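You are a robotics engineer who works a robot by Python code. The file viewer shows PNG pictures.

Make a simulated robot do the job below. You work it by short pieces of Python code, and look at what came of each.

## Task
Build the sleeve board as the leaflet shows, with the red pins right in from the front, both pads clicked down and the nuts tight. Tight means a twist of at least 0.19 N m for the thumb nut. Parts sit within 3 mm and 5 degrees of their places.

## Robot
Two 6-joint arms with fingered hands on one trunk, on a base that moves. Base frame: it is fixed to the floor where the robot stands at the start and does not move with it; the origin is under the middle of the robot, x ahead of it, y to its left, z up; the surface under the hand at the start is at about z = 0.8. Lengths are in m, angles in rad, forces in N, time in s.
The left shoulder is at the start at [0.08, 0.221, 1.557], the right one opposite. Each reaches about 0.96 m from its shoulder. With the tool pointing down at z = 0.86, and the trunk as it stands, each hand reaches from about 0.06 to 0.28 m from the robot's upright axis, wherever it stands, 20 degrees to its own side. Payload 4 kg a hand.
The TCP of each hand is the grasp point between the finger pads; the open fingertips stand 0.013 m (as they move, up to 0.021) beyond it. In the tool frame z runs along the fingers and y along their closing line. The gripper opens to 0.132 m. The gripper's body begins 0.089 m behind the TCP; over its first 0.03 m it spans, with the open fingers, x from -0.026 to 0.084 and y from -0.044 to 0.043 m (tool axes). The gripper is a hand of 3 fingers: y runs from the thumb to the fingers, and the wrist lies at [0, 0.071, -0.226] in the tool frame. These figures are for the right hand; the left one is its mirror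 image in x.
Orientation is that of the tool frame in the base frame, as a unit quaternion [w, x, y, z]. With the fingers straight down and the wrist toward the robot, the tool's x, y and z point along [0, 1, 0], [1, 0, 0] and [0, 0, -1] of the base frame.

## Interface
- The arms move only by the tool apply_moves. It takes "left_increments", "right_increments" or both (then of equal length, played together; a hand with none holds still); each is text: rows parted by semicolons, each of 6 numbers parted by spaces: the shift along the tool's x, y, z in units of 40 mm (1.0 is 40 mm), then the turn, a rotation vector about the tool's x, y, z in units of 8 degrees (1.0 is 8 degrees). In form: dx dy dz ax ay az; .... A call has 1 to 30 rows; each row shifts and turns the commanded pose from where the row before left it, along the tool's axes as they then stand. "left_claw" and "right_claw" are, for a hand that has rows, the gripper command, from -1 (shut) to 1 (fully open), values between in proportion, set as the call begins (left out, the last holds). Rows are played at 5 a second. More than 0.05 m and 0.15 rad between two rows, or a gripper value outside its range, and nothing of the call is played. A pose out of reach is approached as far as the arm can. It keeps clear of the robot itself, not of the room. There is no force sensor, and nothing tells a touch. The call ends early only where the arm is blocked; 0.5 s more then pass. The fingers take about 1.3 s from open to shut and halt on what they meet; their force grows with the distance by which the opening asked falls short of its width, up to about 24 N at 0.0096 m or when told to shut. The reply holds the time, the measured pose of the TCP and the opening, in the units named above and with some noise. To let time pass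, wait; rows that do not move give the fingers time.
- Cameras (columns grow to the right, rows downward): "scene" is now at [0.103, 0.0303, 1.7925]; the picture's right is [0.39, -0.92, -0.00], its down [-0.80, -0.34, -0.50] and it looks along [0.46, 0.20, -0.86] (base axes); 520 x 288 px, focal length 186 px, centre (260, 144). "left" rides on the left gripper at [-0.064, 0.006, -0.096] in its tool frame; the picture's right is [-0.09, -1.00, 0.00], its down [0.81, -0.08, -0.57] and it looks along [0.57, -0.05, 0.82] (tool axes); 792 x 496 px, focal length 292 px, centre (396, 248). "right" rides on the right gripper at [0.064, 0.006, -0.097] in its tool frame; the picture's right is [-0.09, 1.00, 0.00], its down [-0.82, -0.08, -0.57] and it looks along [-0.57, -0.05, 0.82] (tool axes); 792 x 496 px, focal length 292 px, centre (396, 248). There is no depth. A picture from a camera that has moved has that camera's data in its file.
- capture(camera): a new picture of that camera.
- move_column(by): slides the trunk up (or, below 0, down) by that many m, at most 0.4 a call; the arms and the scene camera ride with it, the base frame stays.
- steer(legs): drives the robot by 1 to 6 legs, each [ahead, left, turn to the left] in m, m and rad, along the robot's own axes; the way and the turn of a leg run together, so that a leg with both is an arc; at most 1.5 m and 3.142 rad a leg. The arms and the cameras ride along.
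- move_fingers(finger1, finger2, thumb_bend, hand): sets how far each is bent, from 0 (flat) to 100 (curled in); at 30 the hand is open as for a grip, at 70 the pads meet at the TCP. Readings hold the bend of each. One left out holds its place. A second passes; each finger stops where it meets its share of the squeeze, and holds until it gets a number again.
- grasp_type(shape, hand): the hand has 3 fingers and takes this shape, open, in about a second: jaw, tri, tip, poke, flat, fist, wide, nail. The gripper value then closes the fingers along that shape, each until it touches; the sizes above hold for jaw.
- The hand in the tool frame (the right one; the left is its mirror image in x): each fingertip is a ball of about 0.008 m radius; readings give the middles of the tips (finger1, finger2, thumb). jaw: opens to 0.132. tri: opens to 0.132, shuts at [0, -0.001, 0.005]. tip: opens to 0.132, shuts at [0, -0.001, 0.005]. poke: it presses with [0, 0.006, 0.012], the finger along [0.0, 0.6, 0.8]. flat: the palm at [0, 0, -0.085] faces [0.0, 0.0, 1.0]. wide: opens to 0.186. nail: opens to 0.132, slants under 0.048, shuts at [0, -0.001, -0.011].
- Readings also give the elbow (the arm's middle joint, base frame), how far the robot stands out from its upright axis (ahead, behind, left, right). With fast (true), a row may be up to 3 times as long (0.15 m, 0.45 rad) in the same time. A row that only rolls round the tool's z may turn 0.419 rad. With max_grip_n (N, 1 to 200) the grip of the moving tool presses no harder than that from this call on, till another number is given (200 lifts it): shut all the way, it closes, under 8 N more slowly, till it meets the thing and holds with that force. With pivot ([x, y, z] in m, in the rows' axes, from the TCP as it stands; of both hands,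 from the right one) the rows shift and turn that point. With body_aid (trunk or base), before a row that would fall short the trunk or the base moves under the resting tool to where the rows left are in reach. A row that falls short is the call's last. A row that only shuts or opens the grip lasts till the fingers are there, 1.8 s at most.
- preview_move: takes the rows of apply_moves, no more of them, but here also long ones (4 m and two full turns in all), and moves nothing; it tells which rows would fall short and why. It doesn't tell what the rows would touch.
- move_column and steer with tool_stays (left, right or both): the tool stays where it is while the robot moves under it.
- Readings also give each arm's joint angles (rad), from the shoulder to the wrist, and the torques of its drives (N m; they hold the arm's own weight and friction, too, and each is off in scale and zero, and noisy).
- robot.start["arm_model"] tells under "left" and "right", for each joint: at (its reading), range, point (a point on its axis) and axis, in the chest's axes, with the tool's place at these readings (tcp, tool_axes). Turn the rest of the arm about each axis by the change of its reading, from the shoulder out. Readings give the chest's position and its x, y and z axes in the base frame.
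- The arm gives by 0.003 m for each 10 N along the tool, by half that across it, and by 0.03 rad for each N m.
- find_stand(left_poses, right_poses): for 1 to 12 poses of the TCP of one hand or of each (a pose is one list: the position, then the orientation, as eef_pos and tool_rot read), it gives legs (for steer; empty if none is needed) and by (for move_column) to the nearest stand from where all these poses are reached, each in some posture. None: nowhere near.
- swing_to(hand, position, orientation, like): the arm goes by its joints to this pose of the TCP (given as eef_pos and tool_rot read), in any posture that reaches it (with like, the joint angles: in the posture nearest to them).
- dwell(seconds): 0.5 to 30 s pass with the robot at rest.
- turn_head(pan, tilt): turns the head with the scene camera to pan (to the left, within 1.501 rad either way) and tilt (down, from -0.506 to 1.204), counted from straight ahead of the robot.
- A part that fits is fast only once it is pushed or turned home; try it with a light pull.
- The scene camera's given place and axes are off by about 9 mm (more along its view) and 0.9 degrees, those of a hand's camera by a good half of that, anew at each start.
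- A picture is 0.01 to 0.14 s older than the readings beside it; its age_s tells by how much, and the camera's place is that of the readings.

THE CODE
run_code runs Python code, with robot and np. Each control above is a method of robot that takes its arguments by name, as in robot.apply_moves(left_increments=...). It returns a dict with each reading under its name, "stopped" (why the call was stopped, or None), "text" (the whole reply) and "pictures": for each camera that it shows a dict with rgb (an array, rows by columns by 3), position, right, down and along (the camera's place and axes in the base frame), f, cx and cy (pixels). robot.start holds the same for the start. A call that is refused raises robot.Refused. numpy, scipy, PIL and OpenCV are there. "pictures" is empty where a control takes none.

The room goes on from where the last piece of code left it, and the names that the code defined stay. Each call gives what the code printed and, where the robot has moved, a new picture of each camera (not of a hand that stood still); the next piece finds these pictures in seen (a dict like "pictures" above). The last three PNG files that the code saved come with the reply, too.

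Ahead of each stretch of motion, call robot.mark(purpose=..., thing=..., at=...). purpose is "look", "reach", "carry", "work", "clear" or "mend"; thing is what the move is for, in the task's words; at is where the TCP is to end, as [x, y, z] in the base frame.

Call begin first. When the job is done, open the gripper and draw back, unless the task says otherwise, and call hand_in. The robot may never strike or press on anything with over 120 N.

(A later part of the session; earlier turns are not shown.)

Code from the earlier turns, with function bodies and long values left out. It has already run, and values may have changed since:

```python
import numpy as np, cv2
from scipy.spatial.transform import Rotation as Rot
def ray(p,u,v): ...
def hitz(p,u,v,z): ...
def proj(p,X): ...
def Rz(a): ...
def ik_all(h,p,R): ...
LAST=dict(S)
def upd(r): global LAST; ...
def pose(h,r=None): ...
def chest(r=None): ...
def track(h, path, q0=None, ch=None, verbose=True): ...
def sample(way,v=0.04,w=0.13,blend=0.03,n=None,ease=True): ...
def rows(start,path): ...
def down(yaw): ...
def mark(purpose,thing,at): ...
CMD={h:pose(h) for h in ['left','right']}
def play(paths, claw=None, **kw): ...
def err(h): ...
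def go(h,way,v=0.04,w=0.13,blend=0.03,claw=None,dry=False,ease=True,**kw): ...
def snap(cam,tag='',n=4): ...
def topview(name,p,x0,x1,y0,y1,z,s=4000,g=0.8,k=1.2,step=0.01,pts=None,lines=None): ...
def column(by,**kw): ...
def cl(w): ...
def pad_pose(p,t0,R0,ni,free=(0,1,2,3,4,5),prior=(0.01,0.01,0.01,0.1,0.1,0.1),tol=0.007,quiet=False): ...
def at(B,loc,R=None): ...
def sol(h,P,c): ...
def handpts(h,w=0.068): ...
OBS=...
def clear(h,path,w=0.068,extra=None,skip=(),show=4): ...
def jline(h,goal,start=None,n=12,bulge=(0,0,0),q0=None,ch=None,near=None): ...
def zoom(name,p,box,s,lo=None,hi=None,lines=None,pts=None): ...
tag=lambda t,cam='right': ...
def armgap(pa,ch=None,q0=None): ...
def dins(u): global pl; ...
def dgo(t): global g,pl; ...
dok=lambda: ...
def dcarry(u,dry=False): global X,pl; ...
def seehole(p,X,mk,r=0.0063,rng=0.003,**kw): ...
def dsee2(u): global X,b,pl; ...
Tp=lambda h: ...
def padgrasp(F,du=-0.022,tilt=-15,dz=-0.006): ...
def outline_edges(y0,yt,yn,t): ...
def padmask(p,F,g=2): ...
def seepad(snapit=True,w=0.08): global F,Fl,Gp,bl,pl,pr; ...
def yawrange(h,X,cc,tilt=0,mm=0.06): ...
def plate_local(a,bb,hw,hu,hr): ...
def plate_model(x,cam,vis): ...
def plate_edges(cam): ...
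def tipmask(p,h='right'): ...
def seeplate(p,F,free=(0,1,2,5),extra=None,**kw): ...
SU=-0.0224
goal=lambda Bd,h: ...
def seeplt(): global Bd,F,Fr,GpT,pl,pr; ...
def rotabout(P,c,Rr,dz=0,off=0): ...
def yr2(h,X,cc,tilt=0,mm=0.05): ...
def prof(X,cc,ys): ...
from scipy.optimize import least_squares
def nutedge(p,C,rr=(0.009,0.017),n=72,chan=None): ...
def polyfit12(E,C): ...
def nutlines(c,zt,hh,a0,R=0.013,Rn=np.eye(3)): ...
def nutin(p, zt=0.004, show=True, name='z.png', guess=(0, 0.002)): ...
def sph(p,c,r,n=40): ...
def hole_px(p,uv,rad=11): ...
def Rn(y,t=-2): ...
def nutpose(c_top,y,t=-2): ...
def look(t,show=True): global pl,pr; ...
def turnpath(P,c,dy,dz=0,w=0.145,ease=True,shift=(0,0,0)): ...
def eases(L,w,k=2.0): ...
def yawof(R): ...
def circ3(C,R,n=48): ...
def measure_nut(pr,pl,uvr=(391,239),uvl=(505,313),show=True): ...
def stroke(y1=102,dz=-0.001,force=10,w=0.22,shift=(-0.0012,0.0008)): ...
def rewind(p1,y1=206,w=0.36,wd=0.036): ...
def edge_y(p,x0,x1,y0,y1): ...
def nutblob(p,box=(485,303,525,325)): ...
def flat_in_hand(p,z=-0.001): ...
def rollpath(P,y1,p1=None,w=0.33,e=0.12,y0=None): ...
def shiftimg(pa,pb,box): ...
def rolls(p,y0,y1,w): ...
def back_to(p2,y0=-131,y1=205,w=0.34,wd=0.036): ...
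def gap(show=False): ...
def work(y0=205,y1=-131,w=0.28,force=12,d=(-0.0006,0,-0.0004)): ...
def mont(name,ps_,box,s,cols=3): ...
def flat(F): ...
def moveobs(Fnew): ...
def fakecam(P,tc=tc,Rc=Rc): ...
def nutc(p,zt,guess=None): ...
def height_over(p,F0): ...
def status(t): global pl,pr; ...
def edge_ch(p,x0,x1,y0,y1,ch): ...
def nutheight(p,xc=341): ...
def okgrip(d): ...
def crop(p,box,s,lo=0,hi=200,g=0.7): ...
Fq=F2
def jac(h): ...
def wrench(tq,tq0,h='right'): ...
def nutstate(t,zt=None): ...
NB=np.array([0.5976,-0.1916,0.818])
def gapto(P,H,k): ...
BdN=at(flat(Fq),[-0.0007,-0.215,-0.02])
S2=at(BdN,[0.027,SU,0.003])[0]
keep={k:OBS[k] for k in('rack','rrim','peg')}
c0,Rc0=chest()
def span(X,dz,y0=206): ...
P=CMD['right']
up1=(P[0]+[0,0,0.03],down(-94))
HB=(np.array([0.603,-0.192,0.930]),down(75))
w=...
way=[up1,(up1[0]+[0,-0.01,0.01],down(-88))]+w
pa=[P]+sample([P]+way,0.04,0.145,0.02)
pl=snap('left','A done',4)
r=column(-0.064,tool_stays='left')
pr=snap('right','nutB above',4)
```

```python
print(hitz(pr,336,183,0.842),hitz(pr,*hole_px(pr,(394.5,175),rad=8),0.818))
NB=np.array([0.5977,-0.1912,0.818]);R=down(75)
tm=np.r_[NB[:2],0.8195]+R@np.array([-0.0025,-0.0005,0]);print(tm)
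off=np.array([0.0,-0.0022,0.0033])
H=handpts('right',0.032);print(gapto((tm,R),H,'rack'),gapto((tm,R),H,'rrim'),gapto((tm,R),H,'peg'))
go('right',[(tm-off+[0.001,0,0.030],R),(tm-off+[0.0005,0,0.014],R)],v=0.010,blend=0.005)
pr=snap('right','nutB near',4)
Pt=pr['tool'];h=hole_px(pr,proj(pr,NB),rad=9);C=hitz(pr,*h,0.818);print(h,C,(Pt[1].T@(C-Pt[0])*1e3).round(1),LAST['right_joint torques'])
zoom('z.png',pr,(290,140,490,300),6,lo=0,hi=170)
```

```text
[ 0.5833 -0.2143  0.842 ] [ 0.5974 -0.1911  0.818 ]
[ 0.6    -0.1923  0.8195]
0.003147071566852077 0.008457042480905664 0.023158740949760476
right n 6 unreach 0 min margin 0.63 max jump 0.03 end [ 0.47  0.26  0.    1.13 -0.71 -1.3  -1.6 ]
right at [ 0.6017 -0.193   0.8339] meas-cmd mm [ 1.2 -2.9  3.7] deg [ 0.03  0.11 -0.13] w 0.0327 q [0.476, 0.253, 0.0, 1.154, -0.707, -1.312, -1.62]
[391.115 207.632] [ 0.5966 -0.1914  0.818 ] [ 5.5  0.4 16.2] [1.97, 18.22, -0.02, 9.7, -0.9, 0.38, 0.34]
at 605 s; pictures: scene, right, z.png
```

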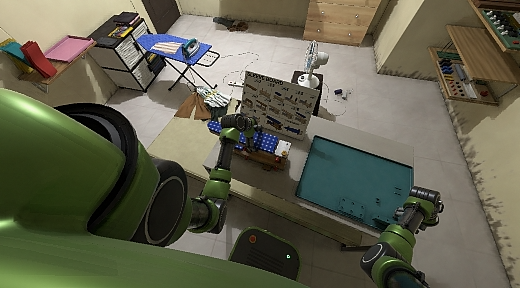

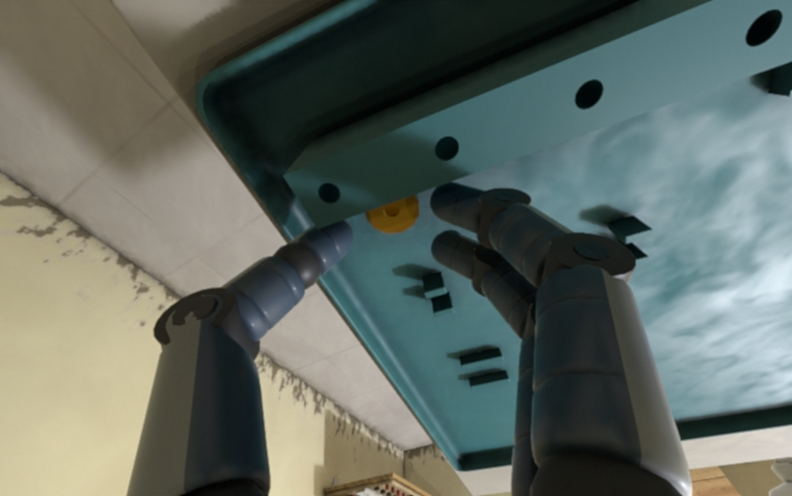

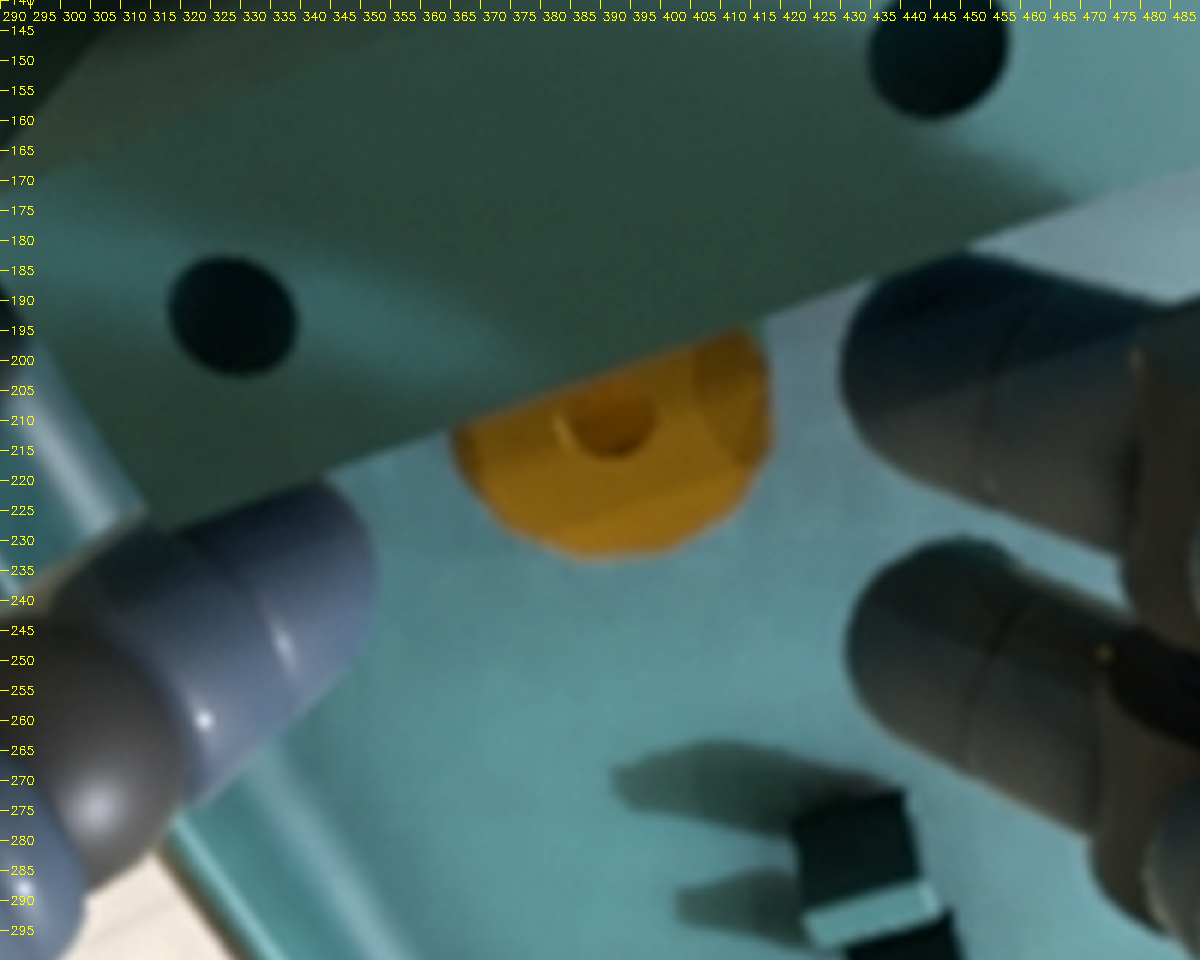

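```python
P=CMD['right'];print(hitz(pr,392,209.5,0.818))
go('right',[(P[0]+[-0.0019,0.0007,-0.0142],R)],v=0.007)
tqb=LAST['right_joint torques'];print(tqb,LAST['right_fingertips'])
pr=snap('right','nutB down',3)
zoom('z2.png',pr,(290,140,490,300),6,lo=0,hi=170)
```

```text
[ 0.5976 -0.1914  0.818 ]
right n 4 unreach 0 min margin 0.71 max jump 0.03 end [ 0.47  0.27  0.    1.07 -0.72 -1.27 -1.57]
right at [ 0.5983 -0.1924  0.8201] meas-cmd mm [-0.3 -3.   4.1] deg [ 0.03  0.11 -0.13] w 0.0327 q [0.478, 0.258, 0.0, 1.101, -0.716, -1.278, -1.59]
[2.37, 18.33, -0.22, 9.55, -0.88, 0.36, 0.35] [[0.0121, 0.0236, 0.0049], [-0.012, 0.0246, 0.007], [-0.0001, -0.0244, 0.0038]]
at 606 s; pictures: scene, right, z2.png
```

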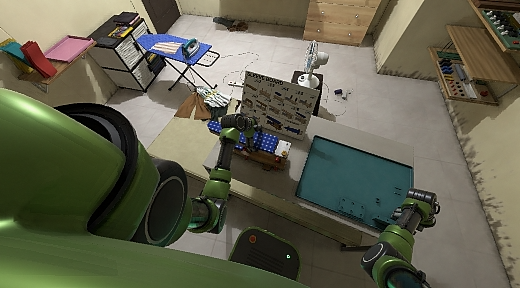

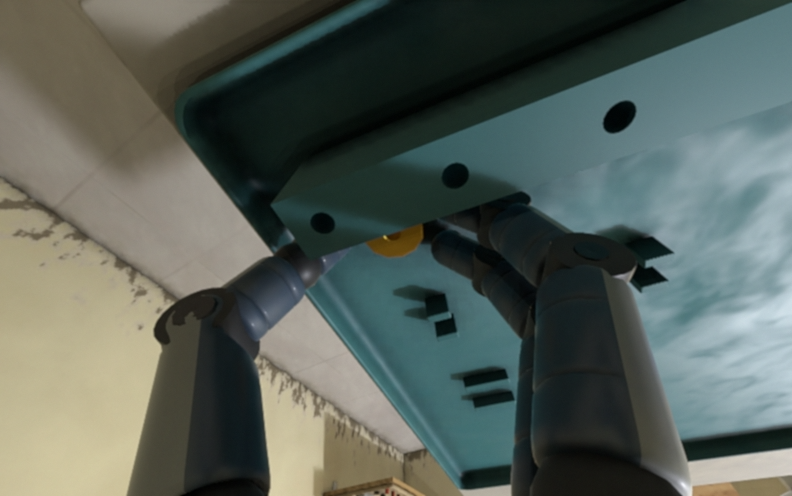

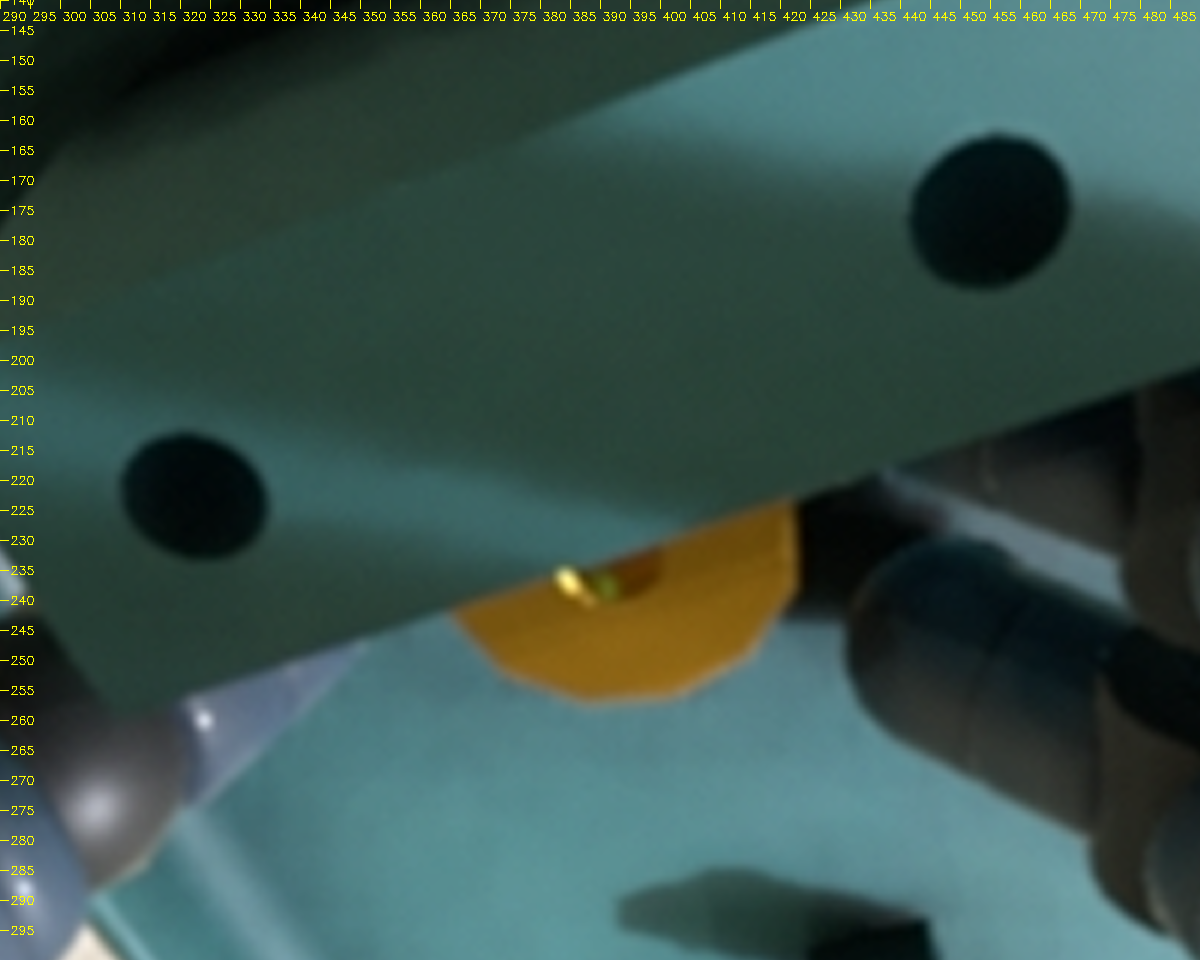

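```python
P=CMD['right']
play({'right':[P,P]},{'right':cl(0.011)});print(LAST['right_grip_width'],LAST['right_fingertips'],LAST['right_joint torques'])
assert LAST['right_grip_width']>0.0125
mark('carry','thumb nut',[S2[0],S2[1],0.972])
play({'right':[(P[0]+d,P[1]) for d in ([0.0005,0,0.005],[0.003,0.001,0.014],[0.007,0.003,0.027],[0.011,0.006,0.042])]});err('right');print(LAST['right_fingertips'])
pr=snap('right','nutB lifted',4)
h=hole_px(pr,(391,236));h=hole_px(pr,h);Pt=pr['tool'];o,d=ray(pr,*h);o=Pt[1].T@(o-Pt[0]);d=Pt[1].T@d;print(h,[((o+d*(z-o[2])/d[2])*1e3).round(1).tolist() for z in (0.001,0.002,0.003)])
zoom('z2.png',pr,(310,160,470,290),7,lo=0,hi=200)
```

```text
0.0163 [[0.0117, 0.0161, 0.0056], [-0.012, 0.014, 0.0055], [0.0002, -0.0147, 0.0029]] [2.03, 18.04, -0.21, 9.88, -0.81, 0.25, 0.28]
right at [ 0.6101 -0.1846  0.8609] meas-cmd mm [ 0.6 -1.2  2.9] deg [ 0.03  0.11 -0.13] w 0.016 q [0.454, 0.248, 0.0, 1.237, -0.698, -1.389, -1.655]
[[0.0117, 0.0161, 0.0056], [-0.012, 0.014, 0.0055], [0.0008, -0.0163, 0.0045]]
[397.4363 233.6025] [[1.5, 2.7, 1.0], [0.8, 2.7, 2.0], [0.2, 2.6, 3.0]]
at 609 s; pictures: scene, right, z2.png
```

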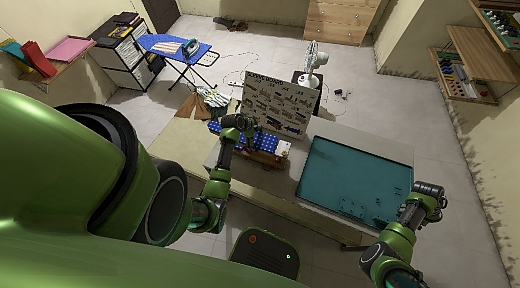

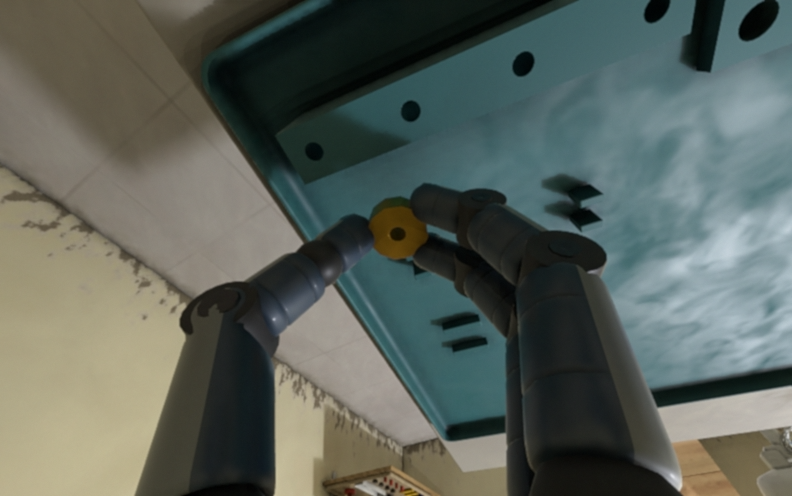

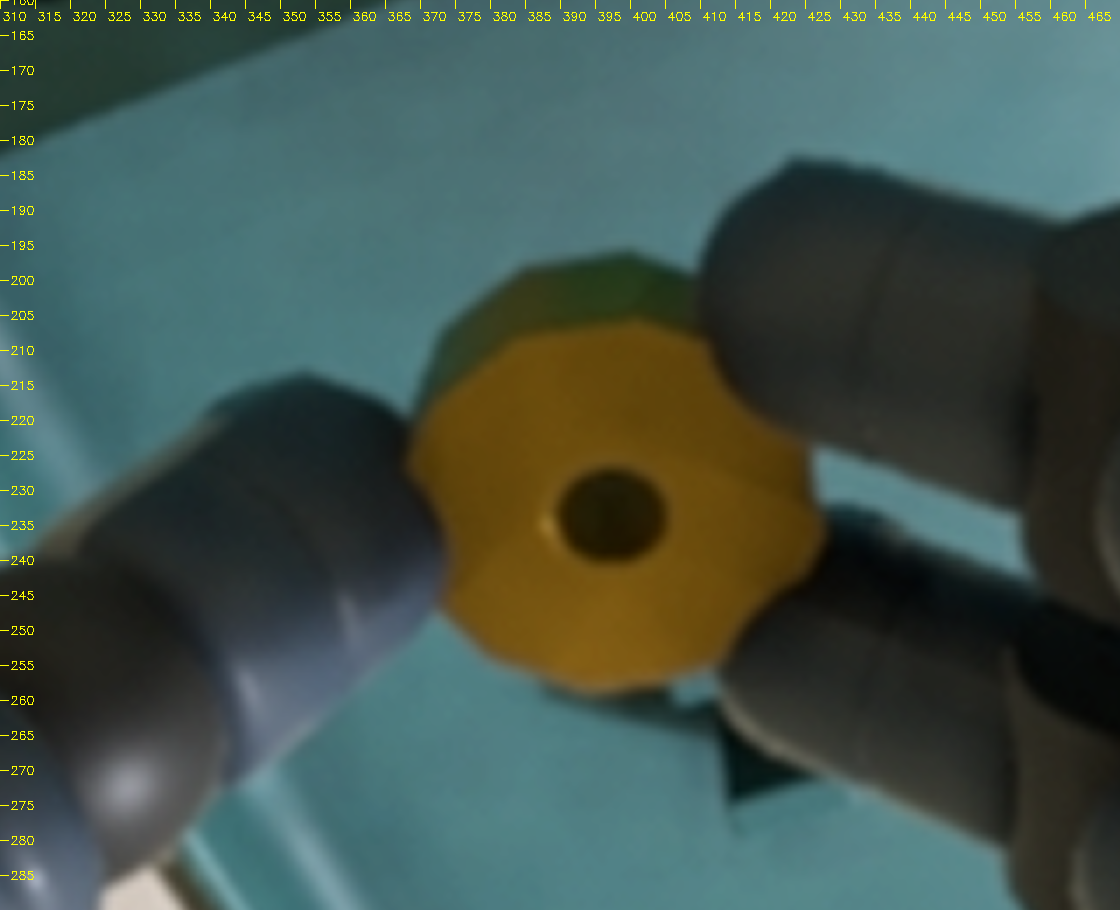

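```python
NT=np.array([0.0008,0.0027,0.002])
G=nutpose(np.r_[S2[:2],1.000]+[0.0005,0.0008,-0.001],202,0)
P=CMD['right']
way=[(np.array([0.63,-0.08,0.93]),down(98)),(np.array([0.67,0.2,1.005]),down(160)),G]
pa=sample([P]+way,0.045,0.14,0.08);o=track('right',pa);clear('right',pa,w=0.016);armgap({'left':[CMD['left']]*len(pa),'right':pa})
assert all(x is not None and x[1]>0.05 for x in o)
play({'right':pa});err('right');print(LAST['right_grip_width'],LAST['right_fingertips'])
pr=snap('right','nutB over',4);pl=snap('left','nutB over',4)
print(hole_px(pr,(397,234)))
zoom('z.png',pr,(320,140,520,290),6);zoom('z2.png',pl,(330,380,480,470),9)
```

```text
right n 18 unreach 0 min margin 0.12 max jump 0.12 end [-0.62  0.41  0.    1.41 -0.17 -1.13 -2.89]
clear [('studs', 18, 16.5, 5), ('rack', 22, 0.0, 0), ('tray', 32, 0.0, 0), ('top', 38, 17.0, 0)]
arm gap mm [322 322 322 322 322 322 322 322 322 314 303 277 250 223 195 166 136 119]
right at [0.6988 0.4163 1.0037] meas-cmd mm [ 1.9 -1.7  2.7] deg [-0.16 -0.01 -0.3 ] w 0.016 q [-0.618, 0.407, 0.0, 1.429, -0.173, -1.159, -2.885]
0.016 [[0.0117, 0.0161, 0.0056], [-0.012, 0.014, 0.0055], [-0.0006, -0.0148, 0.0026]]
[397.0307 233.7465]
at 613 s; pictures: scene, right, z.png, z2.png
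```

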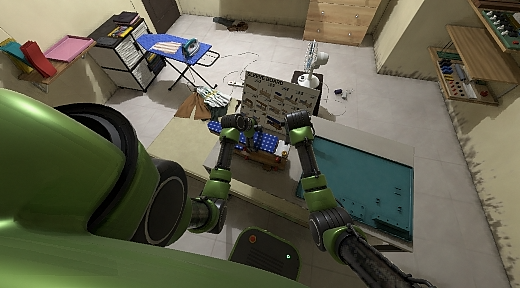

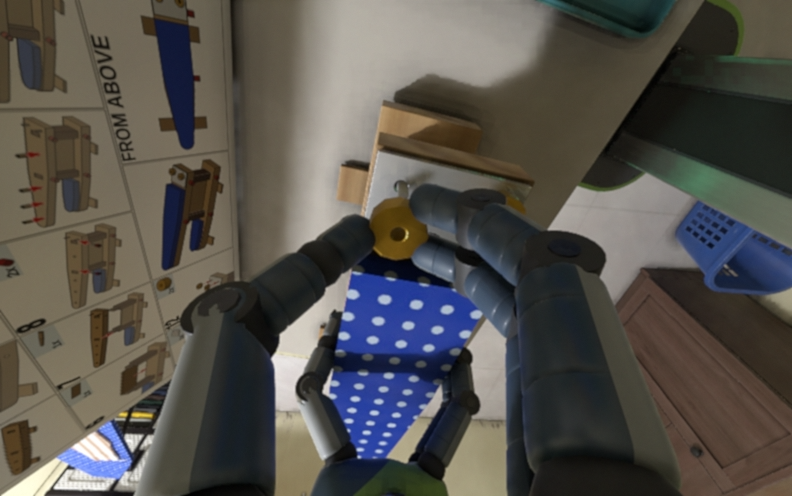

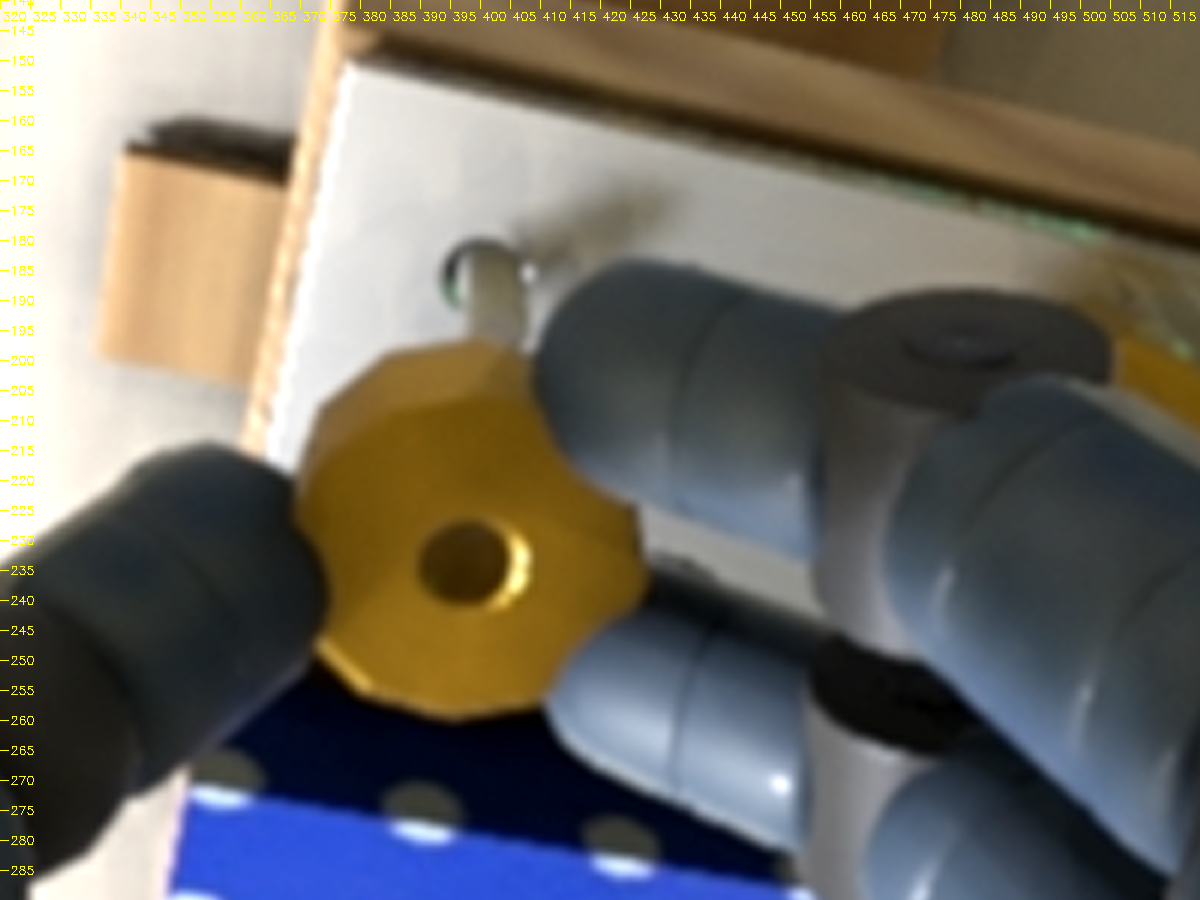

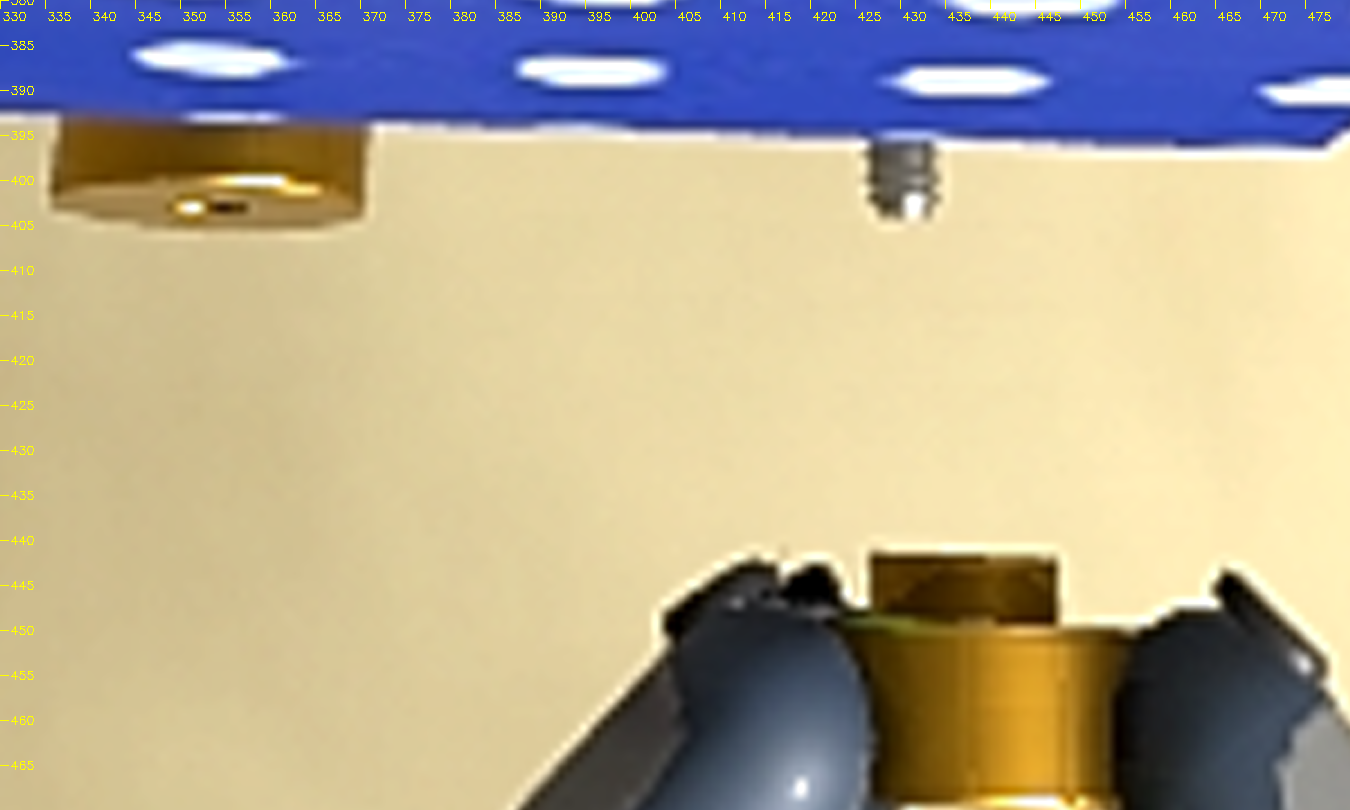

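```python
def locate(obs,X0):
    # obs: (picture, pixel, offset from the point sought)
    s=least_squares(lambda X:np.concatenate([proj(p,X+np.array(o))-np.array(uv) for p,uv,o in obs]),X0,x_scale=1e-3);return s.x,s.fun.round(1)
Xn,e=locate([(pr,(397.0,233.7),(0,0,0)),(pl,(437.0,441.6),(0,0,-0.014))],np.r_[S2[:2],1.0]);print('nut top',Xn,e,(pr['tool'][1].T@(Xn-pr['tool'][0])*1e3).round(1),proj(pl,Xn))
Xs,e=locate([(pr,(402.3,186.4),(0,0,-0.0128)),(pl,(430.2,403.3),(0,0,0))],np.r_[S2[:2],0.967]);print('stud top',Xs,e)
print('nut-stud',((Xn-Xs)*1e3).round(1))
t,R=pad_pose(pr,Fq[0],Rz(Rot.from_matrix(Fq[1]).as_rotvec()[2]),8,free=(0,1,2,5));print(at((t,R),[0.0263,-0.215+SU,-0.017])[0])
zoom('z.png',pr,(385,170,420,205),24,lines=[proj(pr,circ3(Xs-[0,0,0.0128],0.0028)),proj(pr,circ3(Xs,0.0028))]);zoom('z2.png',pl,(400,430,480,485),14,lines=[proj(pl,circ3(Xn,0.0125)),proj(pl,circ3(Xn-[0,0,0.014],0.0073)),proj(pl,circ3(Xn-[0,0,0.010],0.0125))])
```

```text
nut top [0.6973 0.4136 1.0045] [-0.5 -0.  -0.8  0.1] [ 2.2  2.4 -0.2] [437.4813 468.1902]
stud top [0.6939 0.4139 0.9681] [-0.4 -0.  -0.6  0.1]
nut-stud [ 3.4 -0.2 36.4]
pad n 32 med 0.09 t [0.6522 0.649  0.9698] rot deg [0.   0.   3.68]
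[0.6937 0.4138 0.9528]
at 613 s; pictures: z.png, z2.png
```

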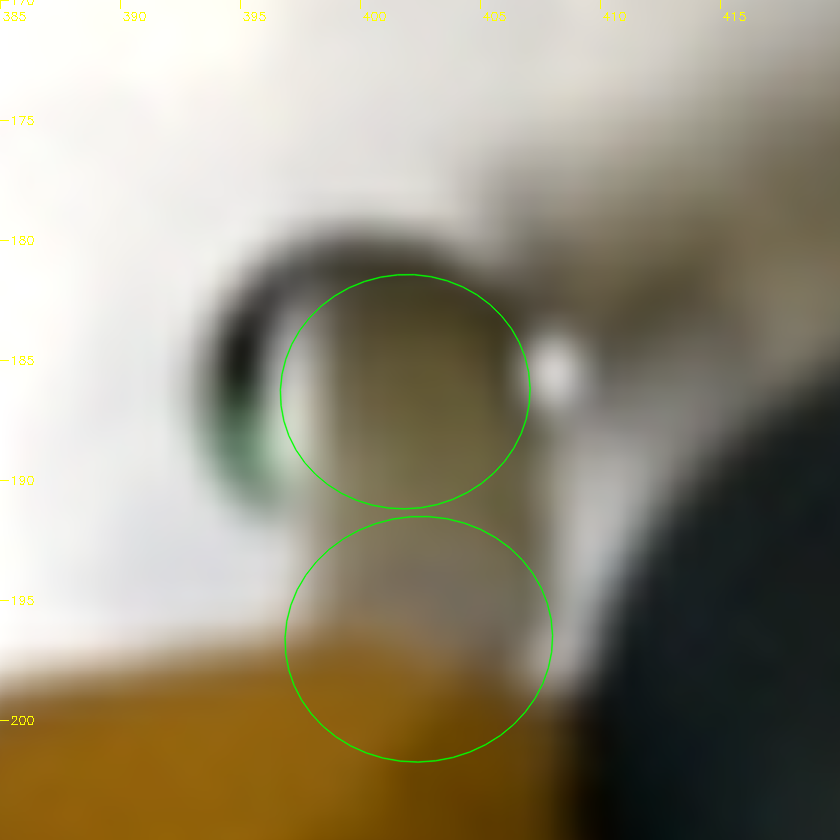

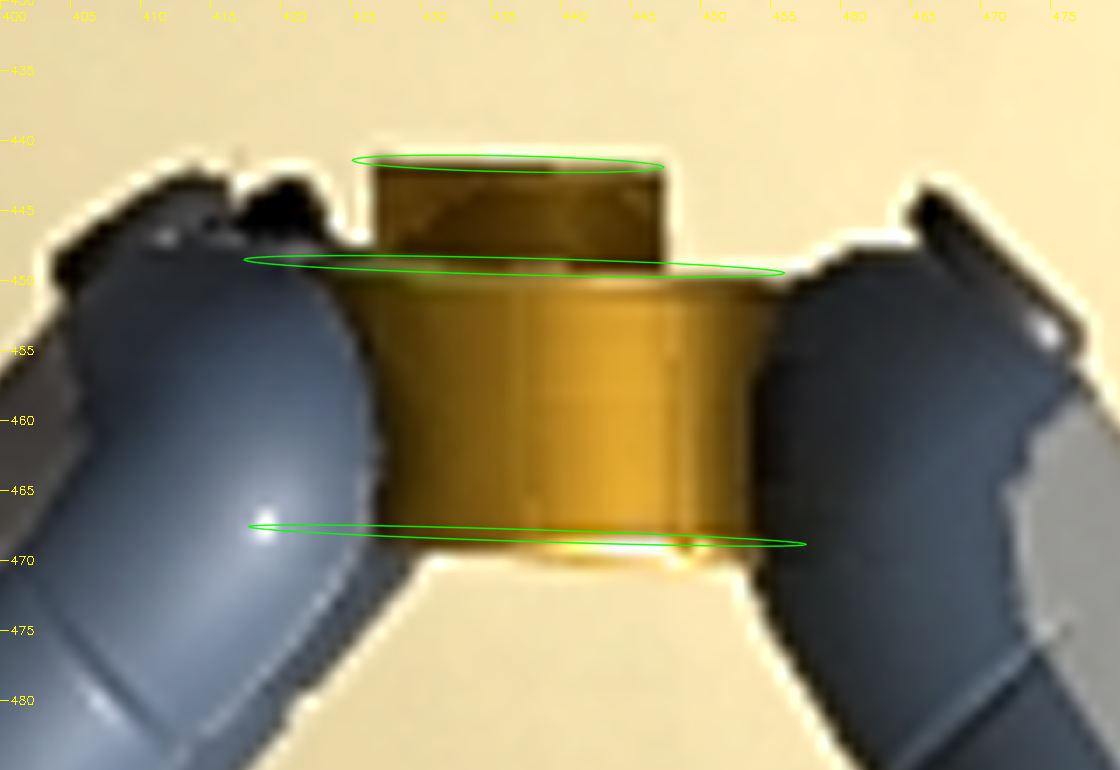

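```python
P=CMD['right']
go('right',[(P[0]+[-0.0032,0.0001,-0.0200],P[1])],v=0.009)
pr=snap('right','nutB hover',4);pl=snap('left','nutB hover',4)
h=hole_px(pr,(397,234));print(h)
t,R=pad_pose(pr,Fq[0],Rz(Rot.from_matrix(Fq[1]).as_rotvec()[2]),8,free=(0,1,2,5));Sb=at((t,R),[0.0263,-0.215+SU,-0.017])[0];print(Sb)
Pt=pr['tool'];print([ (hitz(pr,*h,Pt[0][2]-z)-Sb).round(4) for z in (0.001,0.002)])
zoom('z2.png',pl,(400,390,470,440),16)
```

```text
right n 4 unreach 0 min margin 0.12 max jump 0.03 end [-0.62  0.39  0.    1.38 -0.17 -1.09 -2.88]
right at [0.6959 0.416  0.9843] meas-cmd mm [ 2.1 -2.   3.3] deg [-0.08 -0.09 -0.3 ] w 0.016 q [-0.62, 0.389, 0.0, 1.396, -0.18, -1.108, -2.873]
[397.0898 233.7482]
pad n 36 med 0.07 t [0.6534 0.6489 0.9708] rot deg [0.   0.   3.66]
[0.6948 0.4137 0.9538]
[array([-0.0006,  0.0001,  0.0296]), array([-0.0008,  0.0007,  0.0286])]
at 614 s; pictures: scene, right, z2.png
```

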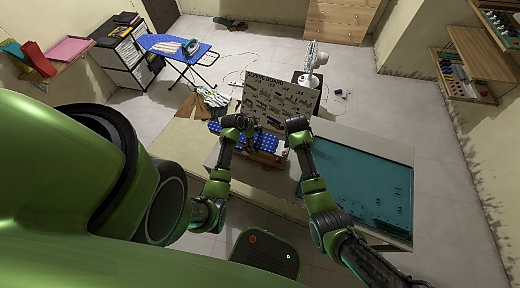

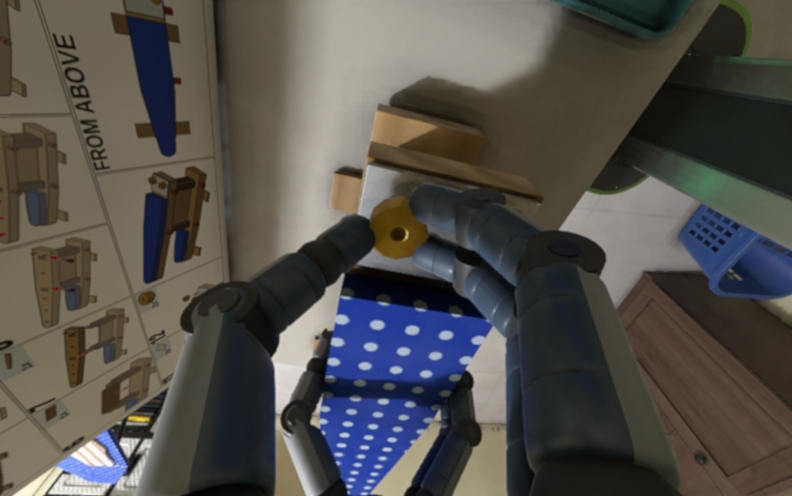

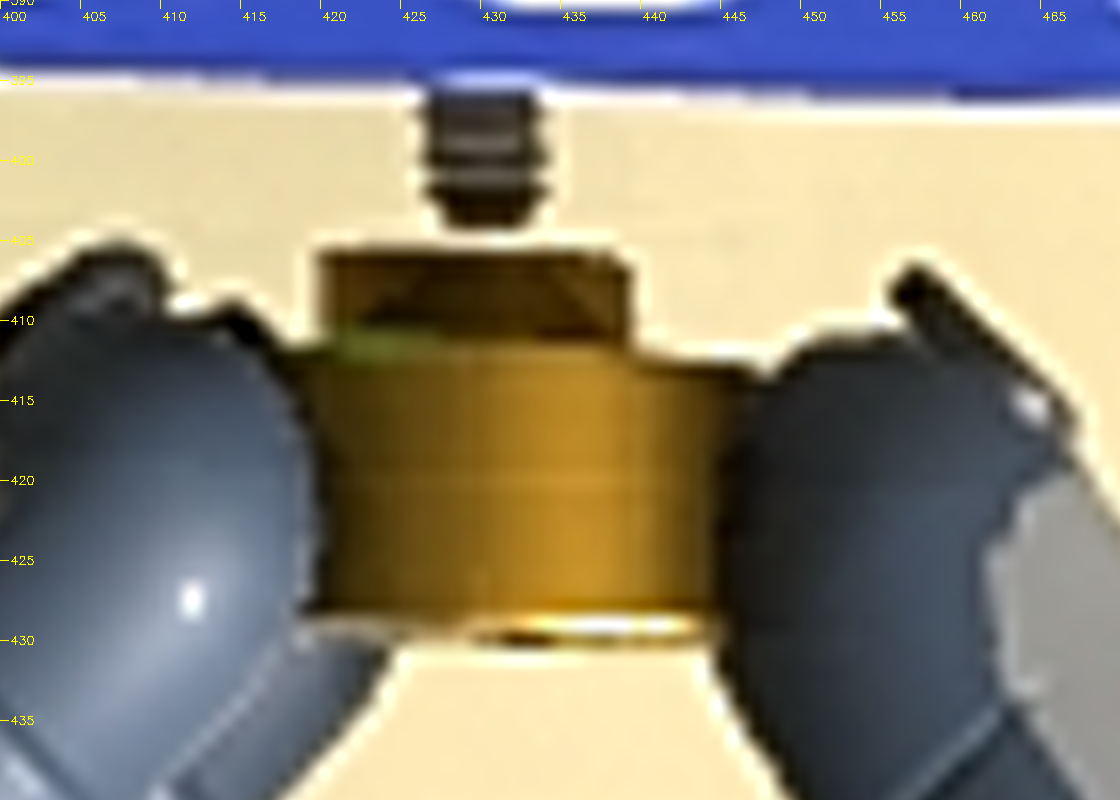

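```python
P=CMD['right'];tqf=np.array(LAST['right_joint torques']);z0=pose('right')[0][2]
play({'right':[(P[0]+[0.0002,0,-0.003],P[1]),(P[0]+[0.0003,0,-0.006],P[1])]});err('right');print(LAST['right_joint torques'])
dz=z0-pose('right')[0][2];print(dz)
pr=snap('right','nutB on',2);h=hole_px(pr,(397,234));print(h)
if dz>0.0048 and abs(h[1]-233.7)<1.2:
    play({'right':[(P[0]+[0.0003,0,-0.0095],P[1]),(P[0]+[0.0003,0,-0.0128],P[1])]});err('right');print(LAST['right_joint torques'])
pr=snap('right','nutB on2',3);pl=snap('left','nutB on2',4);print(hole_px(pr,(397,235)))
zoom('z2.png',pl,(330,385,470,435),10)
```

```text
right at [0.6957 0.4158 0.9786] meas-cmd mm [ 1.6 -2.3  3.6] deg [-0.08 -0.09 -0.3 ] w 0.0172 q [-0.62, 0.387, 0.0, 1.382, -0.18, -1.091, -2.869]
[1.48, 22.25, 0.02, 11.32, -0.47, 0.69, 0.32]
0.005699999999999927
[395.1701 234.7026]
right at [0.6939 0.4168 0.9738] meas-cmd mm [-0.1 -1.2  5.6] deg [-0.07 -0.25 -0.2 ] w 0.0165 q [-0.62, 0.387, 0.0, 1.363, -0.183, -1.073, -2.866]
[1.65, 19.48, -0.14, 8.34, 0.1, 0.6, 0.37]
[395.8922 235.4089]
at 616 s; pictures: scene, right, z2.png
```

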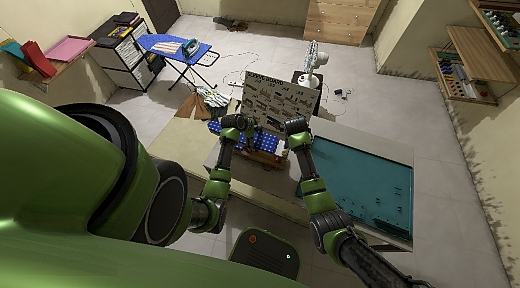

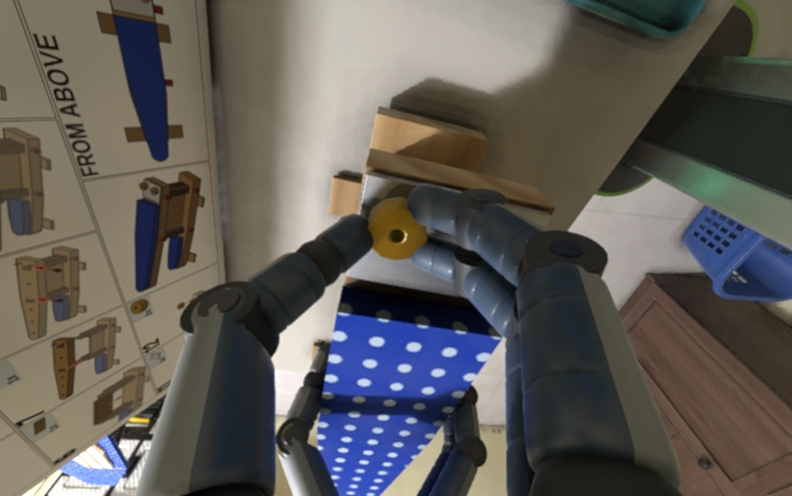

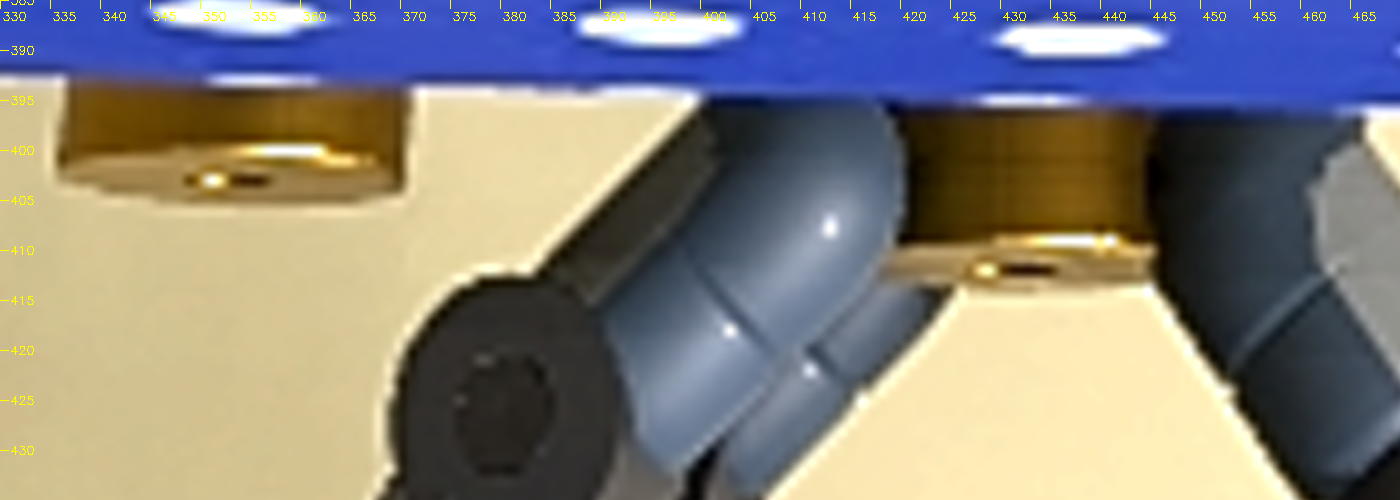

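```python
mark('work','thumb nut',[S2[0],S2[1],0.970])
P=CMD['right'];c=P[0]+P[1]@np.array([0.0004,0.0022,0.002])
path=turnpath(P,c,-122,dz=0.0003,w=0.148,shift=(0.0003,0.0003,0));o=track('right',path);print(o[-1][0].round(2))
armgap({'left':[CMD['left']]*len(path),'right':path});clear('right',path,w=0.034,skip=('studs','top','ten0'))
assert all(x is not None and x[1]>0.03 for x in o)
play({'right':path});err('right')
SB=np.array([0.0263,-0.215+SU,-0.017])
def height_over(p,F0):
    t,R=pad_pose(p,F0[0],Rz(Rot.from_matrix(F0[1]).as_rotvec()[2]),8,free=(0,1,2,5),quiet=True);S=at((t,R),SB)[0]
    Pt=p['tool'];return S,(Pt[0]-S)*1e3
S,d=status('C0');print(hole_px(pr,(396,236)))
zoom('z.png',pr,(300,160,480,300),6)
try: print(robot.preview_move(right_increments='0 0 0 0 0 -2.2',pivot=[0,0.0022,0])['text'])
except Exception as e: print('refused',e)
```

```text
right n 16 unreach 0 min margin 0.11 max jump 0.17 end [-0.67  0.88  0.    0.49 -0.47 -1.9  -0.75]
[-0.67  0.88  0.    0.49 -0.47 -1.9  -0.75]
arm gap mm [115 112 103  94  85  77  70  64  60  57  56  57  60  65  71  74]
clear [('bpad', 10, 10.0, 6), ('panel', 30, 4.0, 5), ('post0', 31, 0.0, 5), ('h2', 39, 0.0, 5)]
right at [0.6933 0.4144 0.9727] meas-cmd mm [ 0.9 -0.5  4.2] deg [-0.36 -0.04  0.15] w 0.0158 q [-0.668, 0.834, 0.0, 0.604, -0.482, -1.96, -0.785]
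C0 clock 619.8 meas-cmd [ 0.9 -0.5  4.2] w 0.0158 tq [2.33, 29.1, -0.06, 8.78, -0.3, 0.47, 0.49] Ltq [-0.62, 8.93, -1.57, 5.45, -0.34, -0.62, -0.15] 
   stud [0.6929 0.4156 0.9538] TCP-stud [ 0.4 -1.7 19.2] tips [[0.0122, 0.0154, 0.0041], [-0.012, 0.0142, 0.0051], [0.0006, -0.0157, 0.0037]]
[396.1959 235.554 ]
every row is in reach
right fingertips at the last pose, as now bent (base frame): [[0.541, 0.594, 0.968], [0.563, 0.602, 0.967], [0.564, 0.57, 0.968]]
at 620 s; pictures: scene, right, z.png
```

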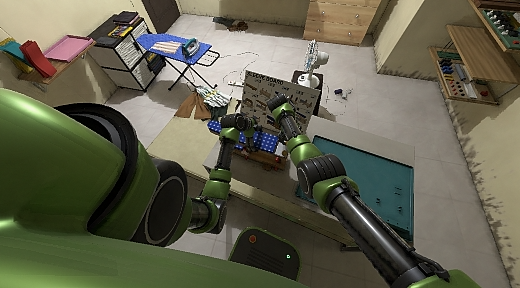

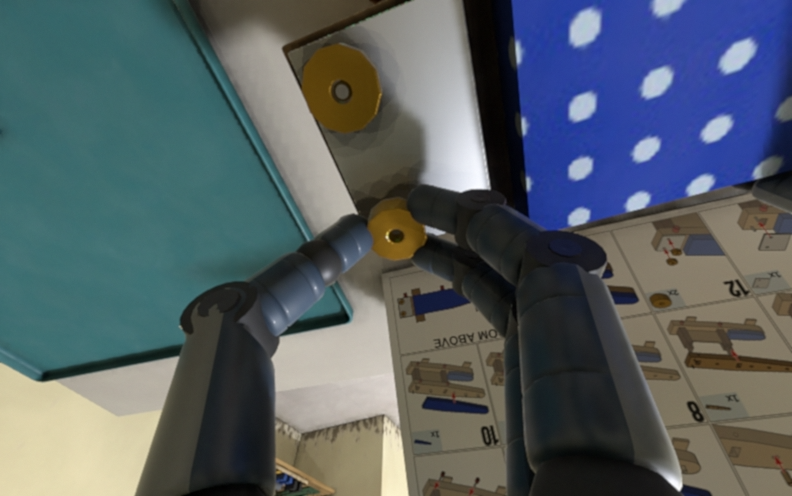

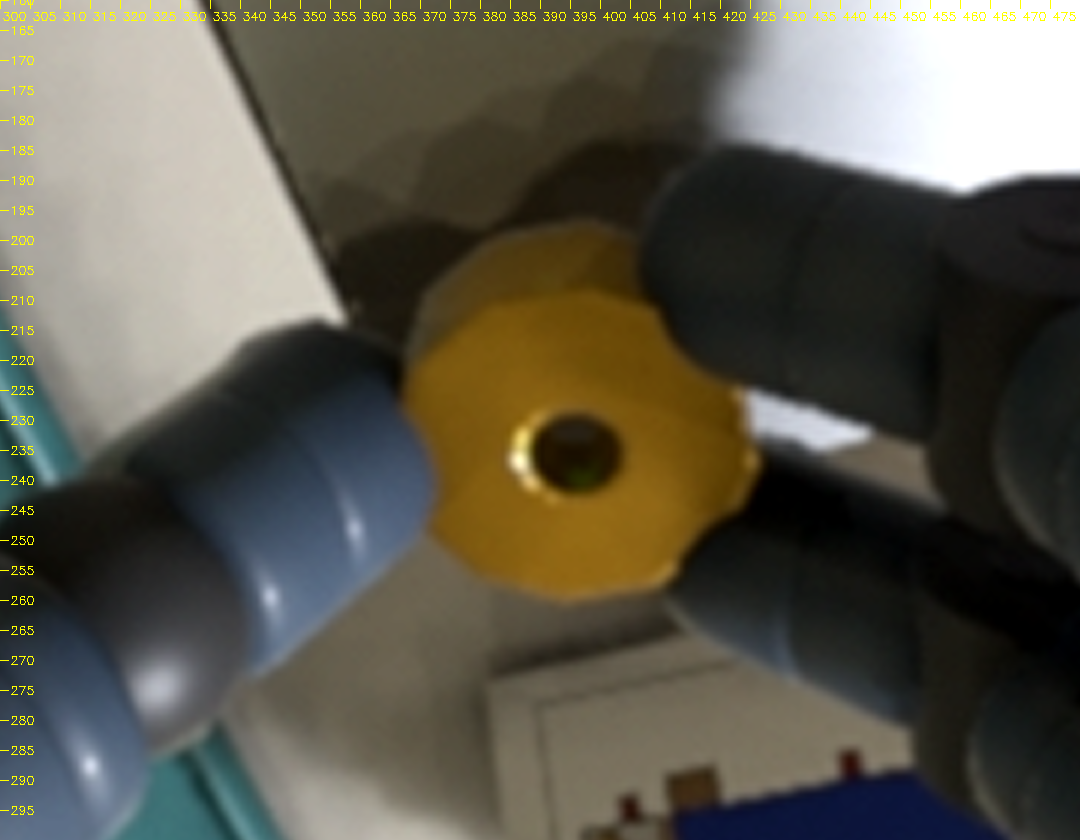

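```python
PIV=np.array([0.0,0.0022,0.0])
def play_piv(path,claw):
    # path: poses of the pivot point
    st=(CMD['right'][0]+CMD['right'][1]@PIV,CMD['right'][1])
    r=upd(robot.apply_moves(right_increments=';'.join(rows(st,path)),right_claw=float(claw),pivot=[float(x) for x in PIV]))
    CMD['right']=(path[-1][0]-path[-1][1]@PIV,path[-1][1]);assert not r['stopped'],r['stopped'];return r
def pivpose(): return (CMD['right'][0]+CMD['right'][1]@PIV,CMD['right'][1])
def rewindB(p2,y1=203,w=0.36):
    P=pivpose();y0=yawof(P[1]);pm=np.array(p2)
    play_piv([P,(pm,down(y0+7))]+rolls(pm,y0+7,y1-7,w)+[(pm,down(y1))],cl(0.034))
def workB(y1=81,w=0.27,wd=0.011,dz=0):
    P=pivpose();y0=yawof(P[1]);pm=P[0]+[0,0,dz]
    play_piv([P,(pm,down(y0-6))]+rolls(pm,y0-6,y1+7,w)+[(pm,down(y1))],cl(wd))
def heightB(p):
    # far edge of each nut's top in the side picture, along the pad's edge slope
    a=p['rgb'].astype(float);out=[]
    for xc in (353,431):
        col=a[396:418,xc-4:xc+5,2].mean(1);bg=a[412:418,350:357,2].mean()*(1 if xc==353 else 1.08)
        k=396+np.where(col<0.62*bg)[0][-1];g=a[k-1:k+4,xc-4:xc+5,2].mean(1);lo=g[0];bgl=a[k+3:k+5,xc-4:xc+5,2].mean()
        out.append(k-1.5+np.sum(np.clip((bgl-g)/(bgl-lo),0,1)))
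    return out[0],out[1],(out[1]-out[0]-78*0.0236)/1.56
print(pivpose()[0])
baseB=np.array([0.6925,0.4166])
rewindB([*baseB,0.9692]);S,d=status('RC0');print(np.round(heightB(pl),2),np.round(heightB(tag('nutB on2','left')),2))
C,a,n,e=nutc(pr,S[2]+0.018,S);print((pr['tool'][1].T@(C-pr['tool'][0])*1e3).round(1),a)
zoom('z.png',pr,(300,160,520,300),6);zoom('z2.png',pl,(330,385,470,435),10)
```

```text
[0.6928 0.4171 0.9685]
RC0 clock 623.0 meas-cmd [ 1.3 -0.5  4.5] w 0.0337 tq [2.19, 22.6, -0.03, 10.57, -0.37, 0.56, 0.32] Ltq [-0.64, 9.3, -1.61, 5.45, -0.3, -0.55, -0.12] 
   stud [0.6932 0.4151 0.9547] TCP-stud [ 2.5  1.8 19.1] tips [[0.0111, 0.025, 0.0057], [-0.012, 0.0246, 0.0057], [0.0016, -0.0267, 0.0044]]
[405.37 413.45   4.  ] [405.39 413.55   4.04]
[0.5 3.  1.1] 27.24889771530664
at 623 s; pictures: scene, right, z.png, z2.png
```

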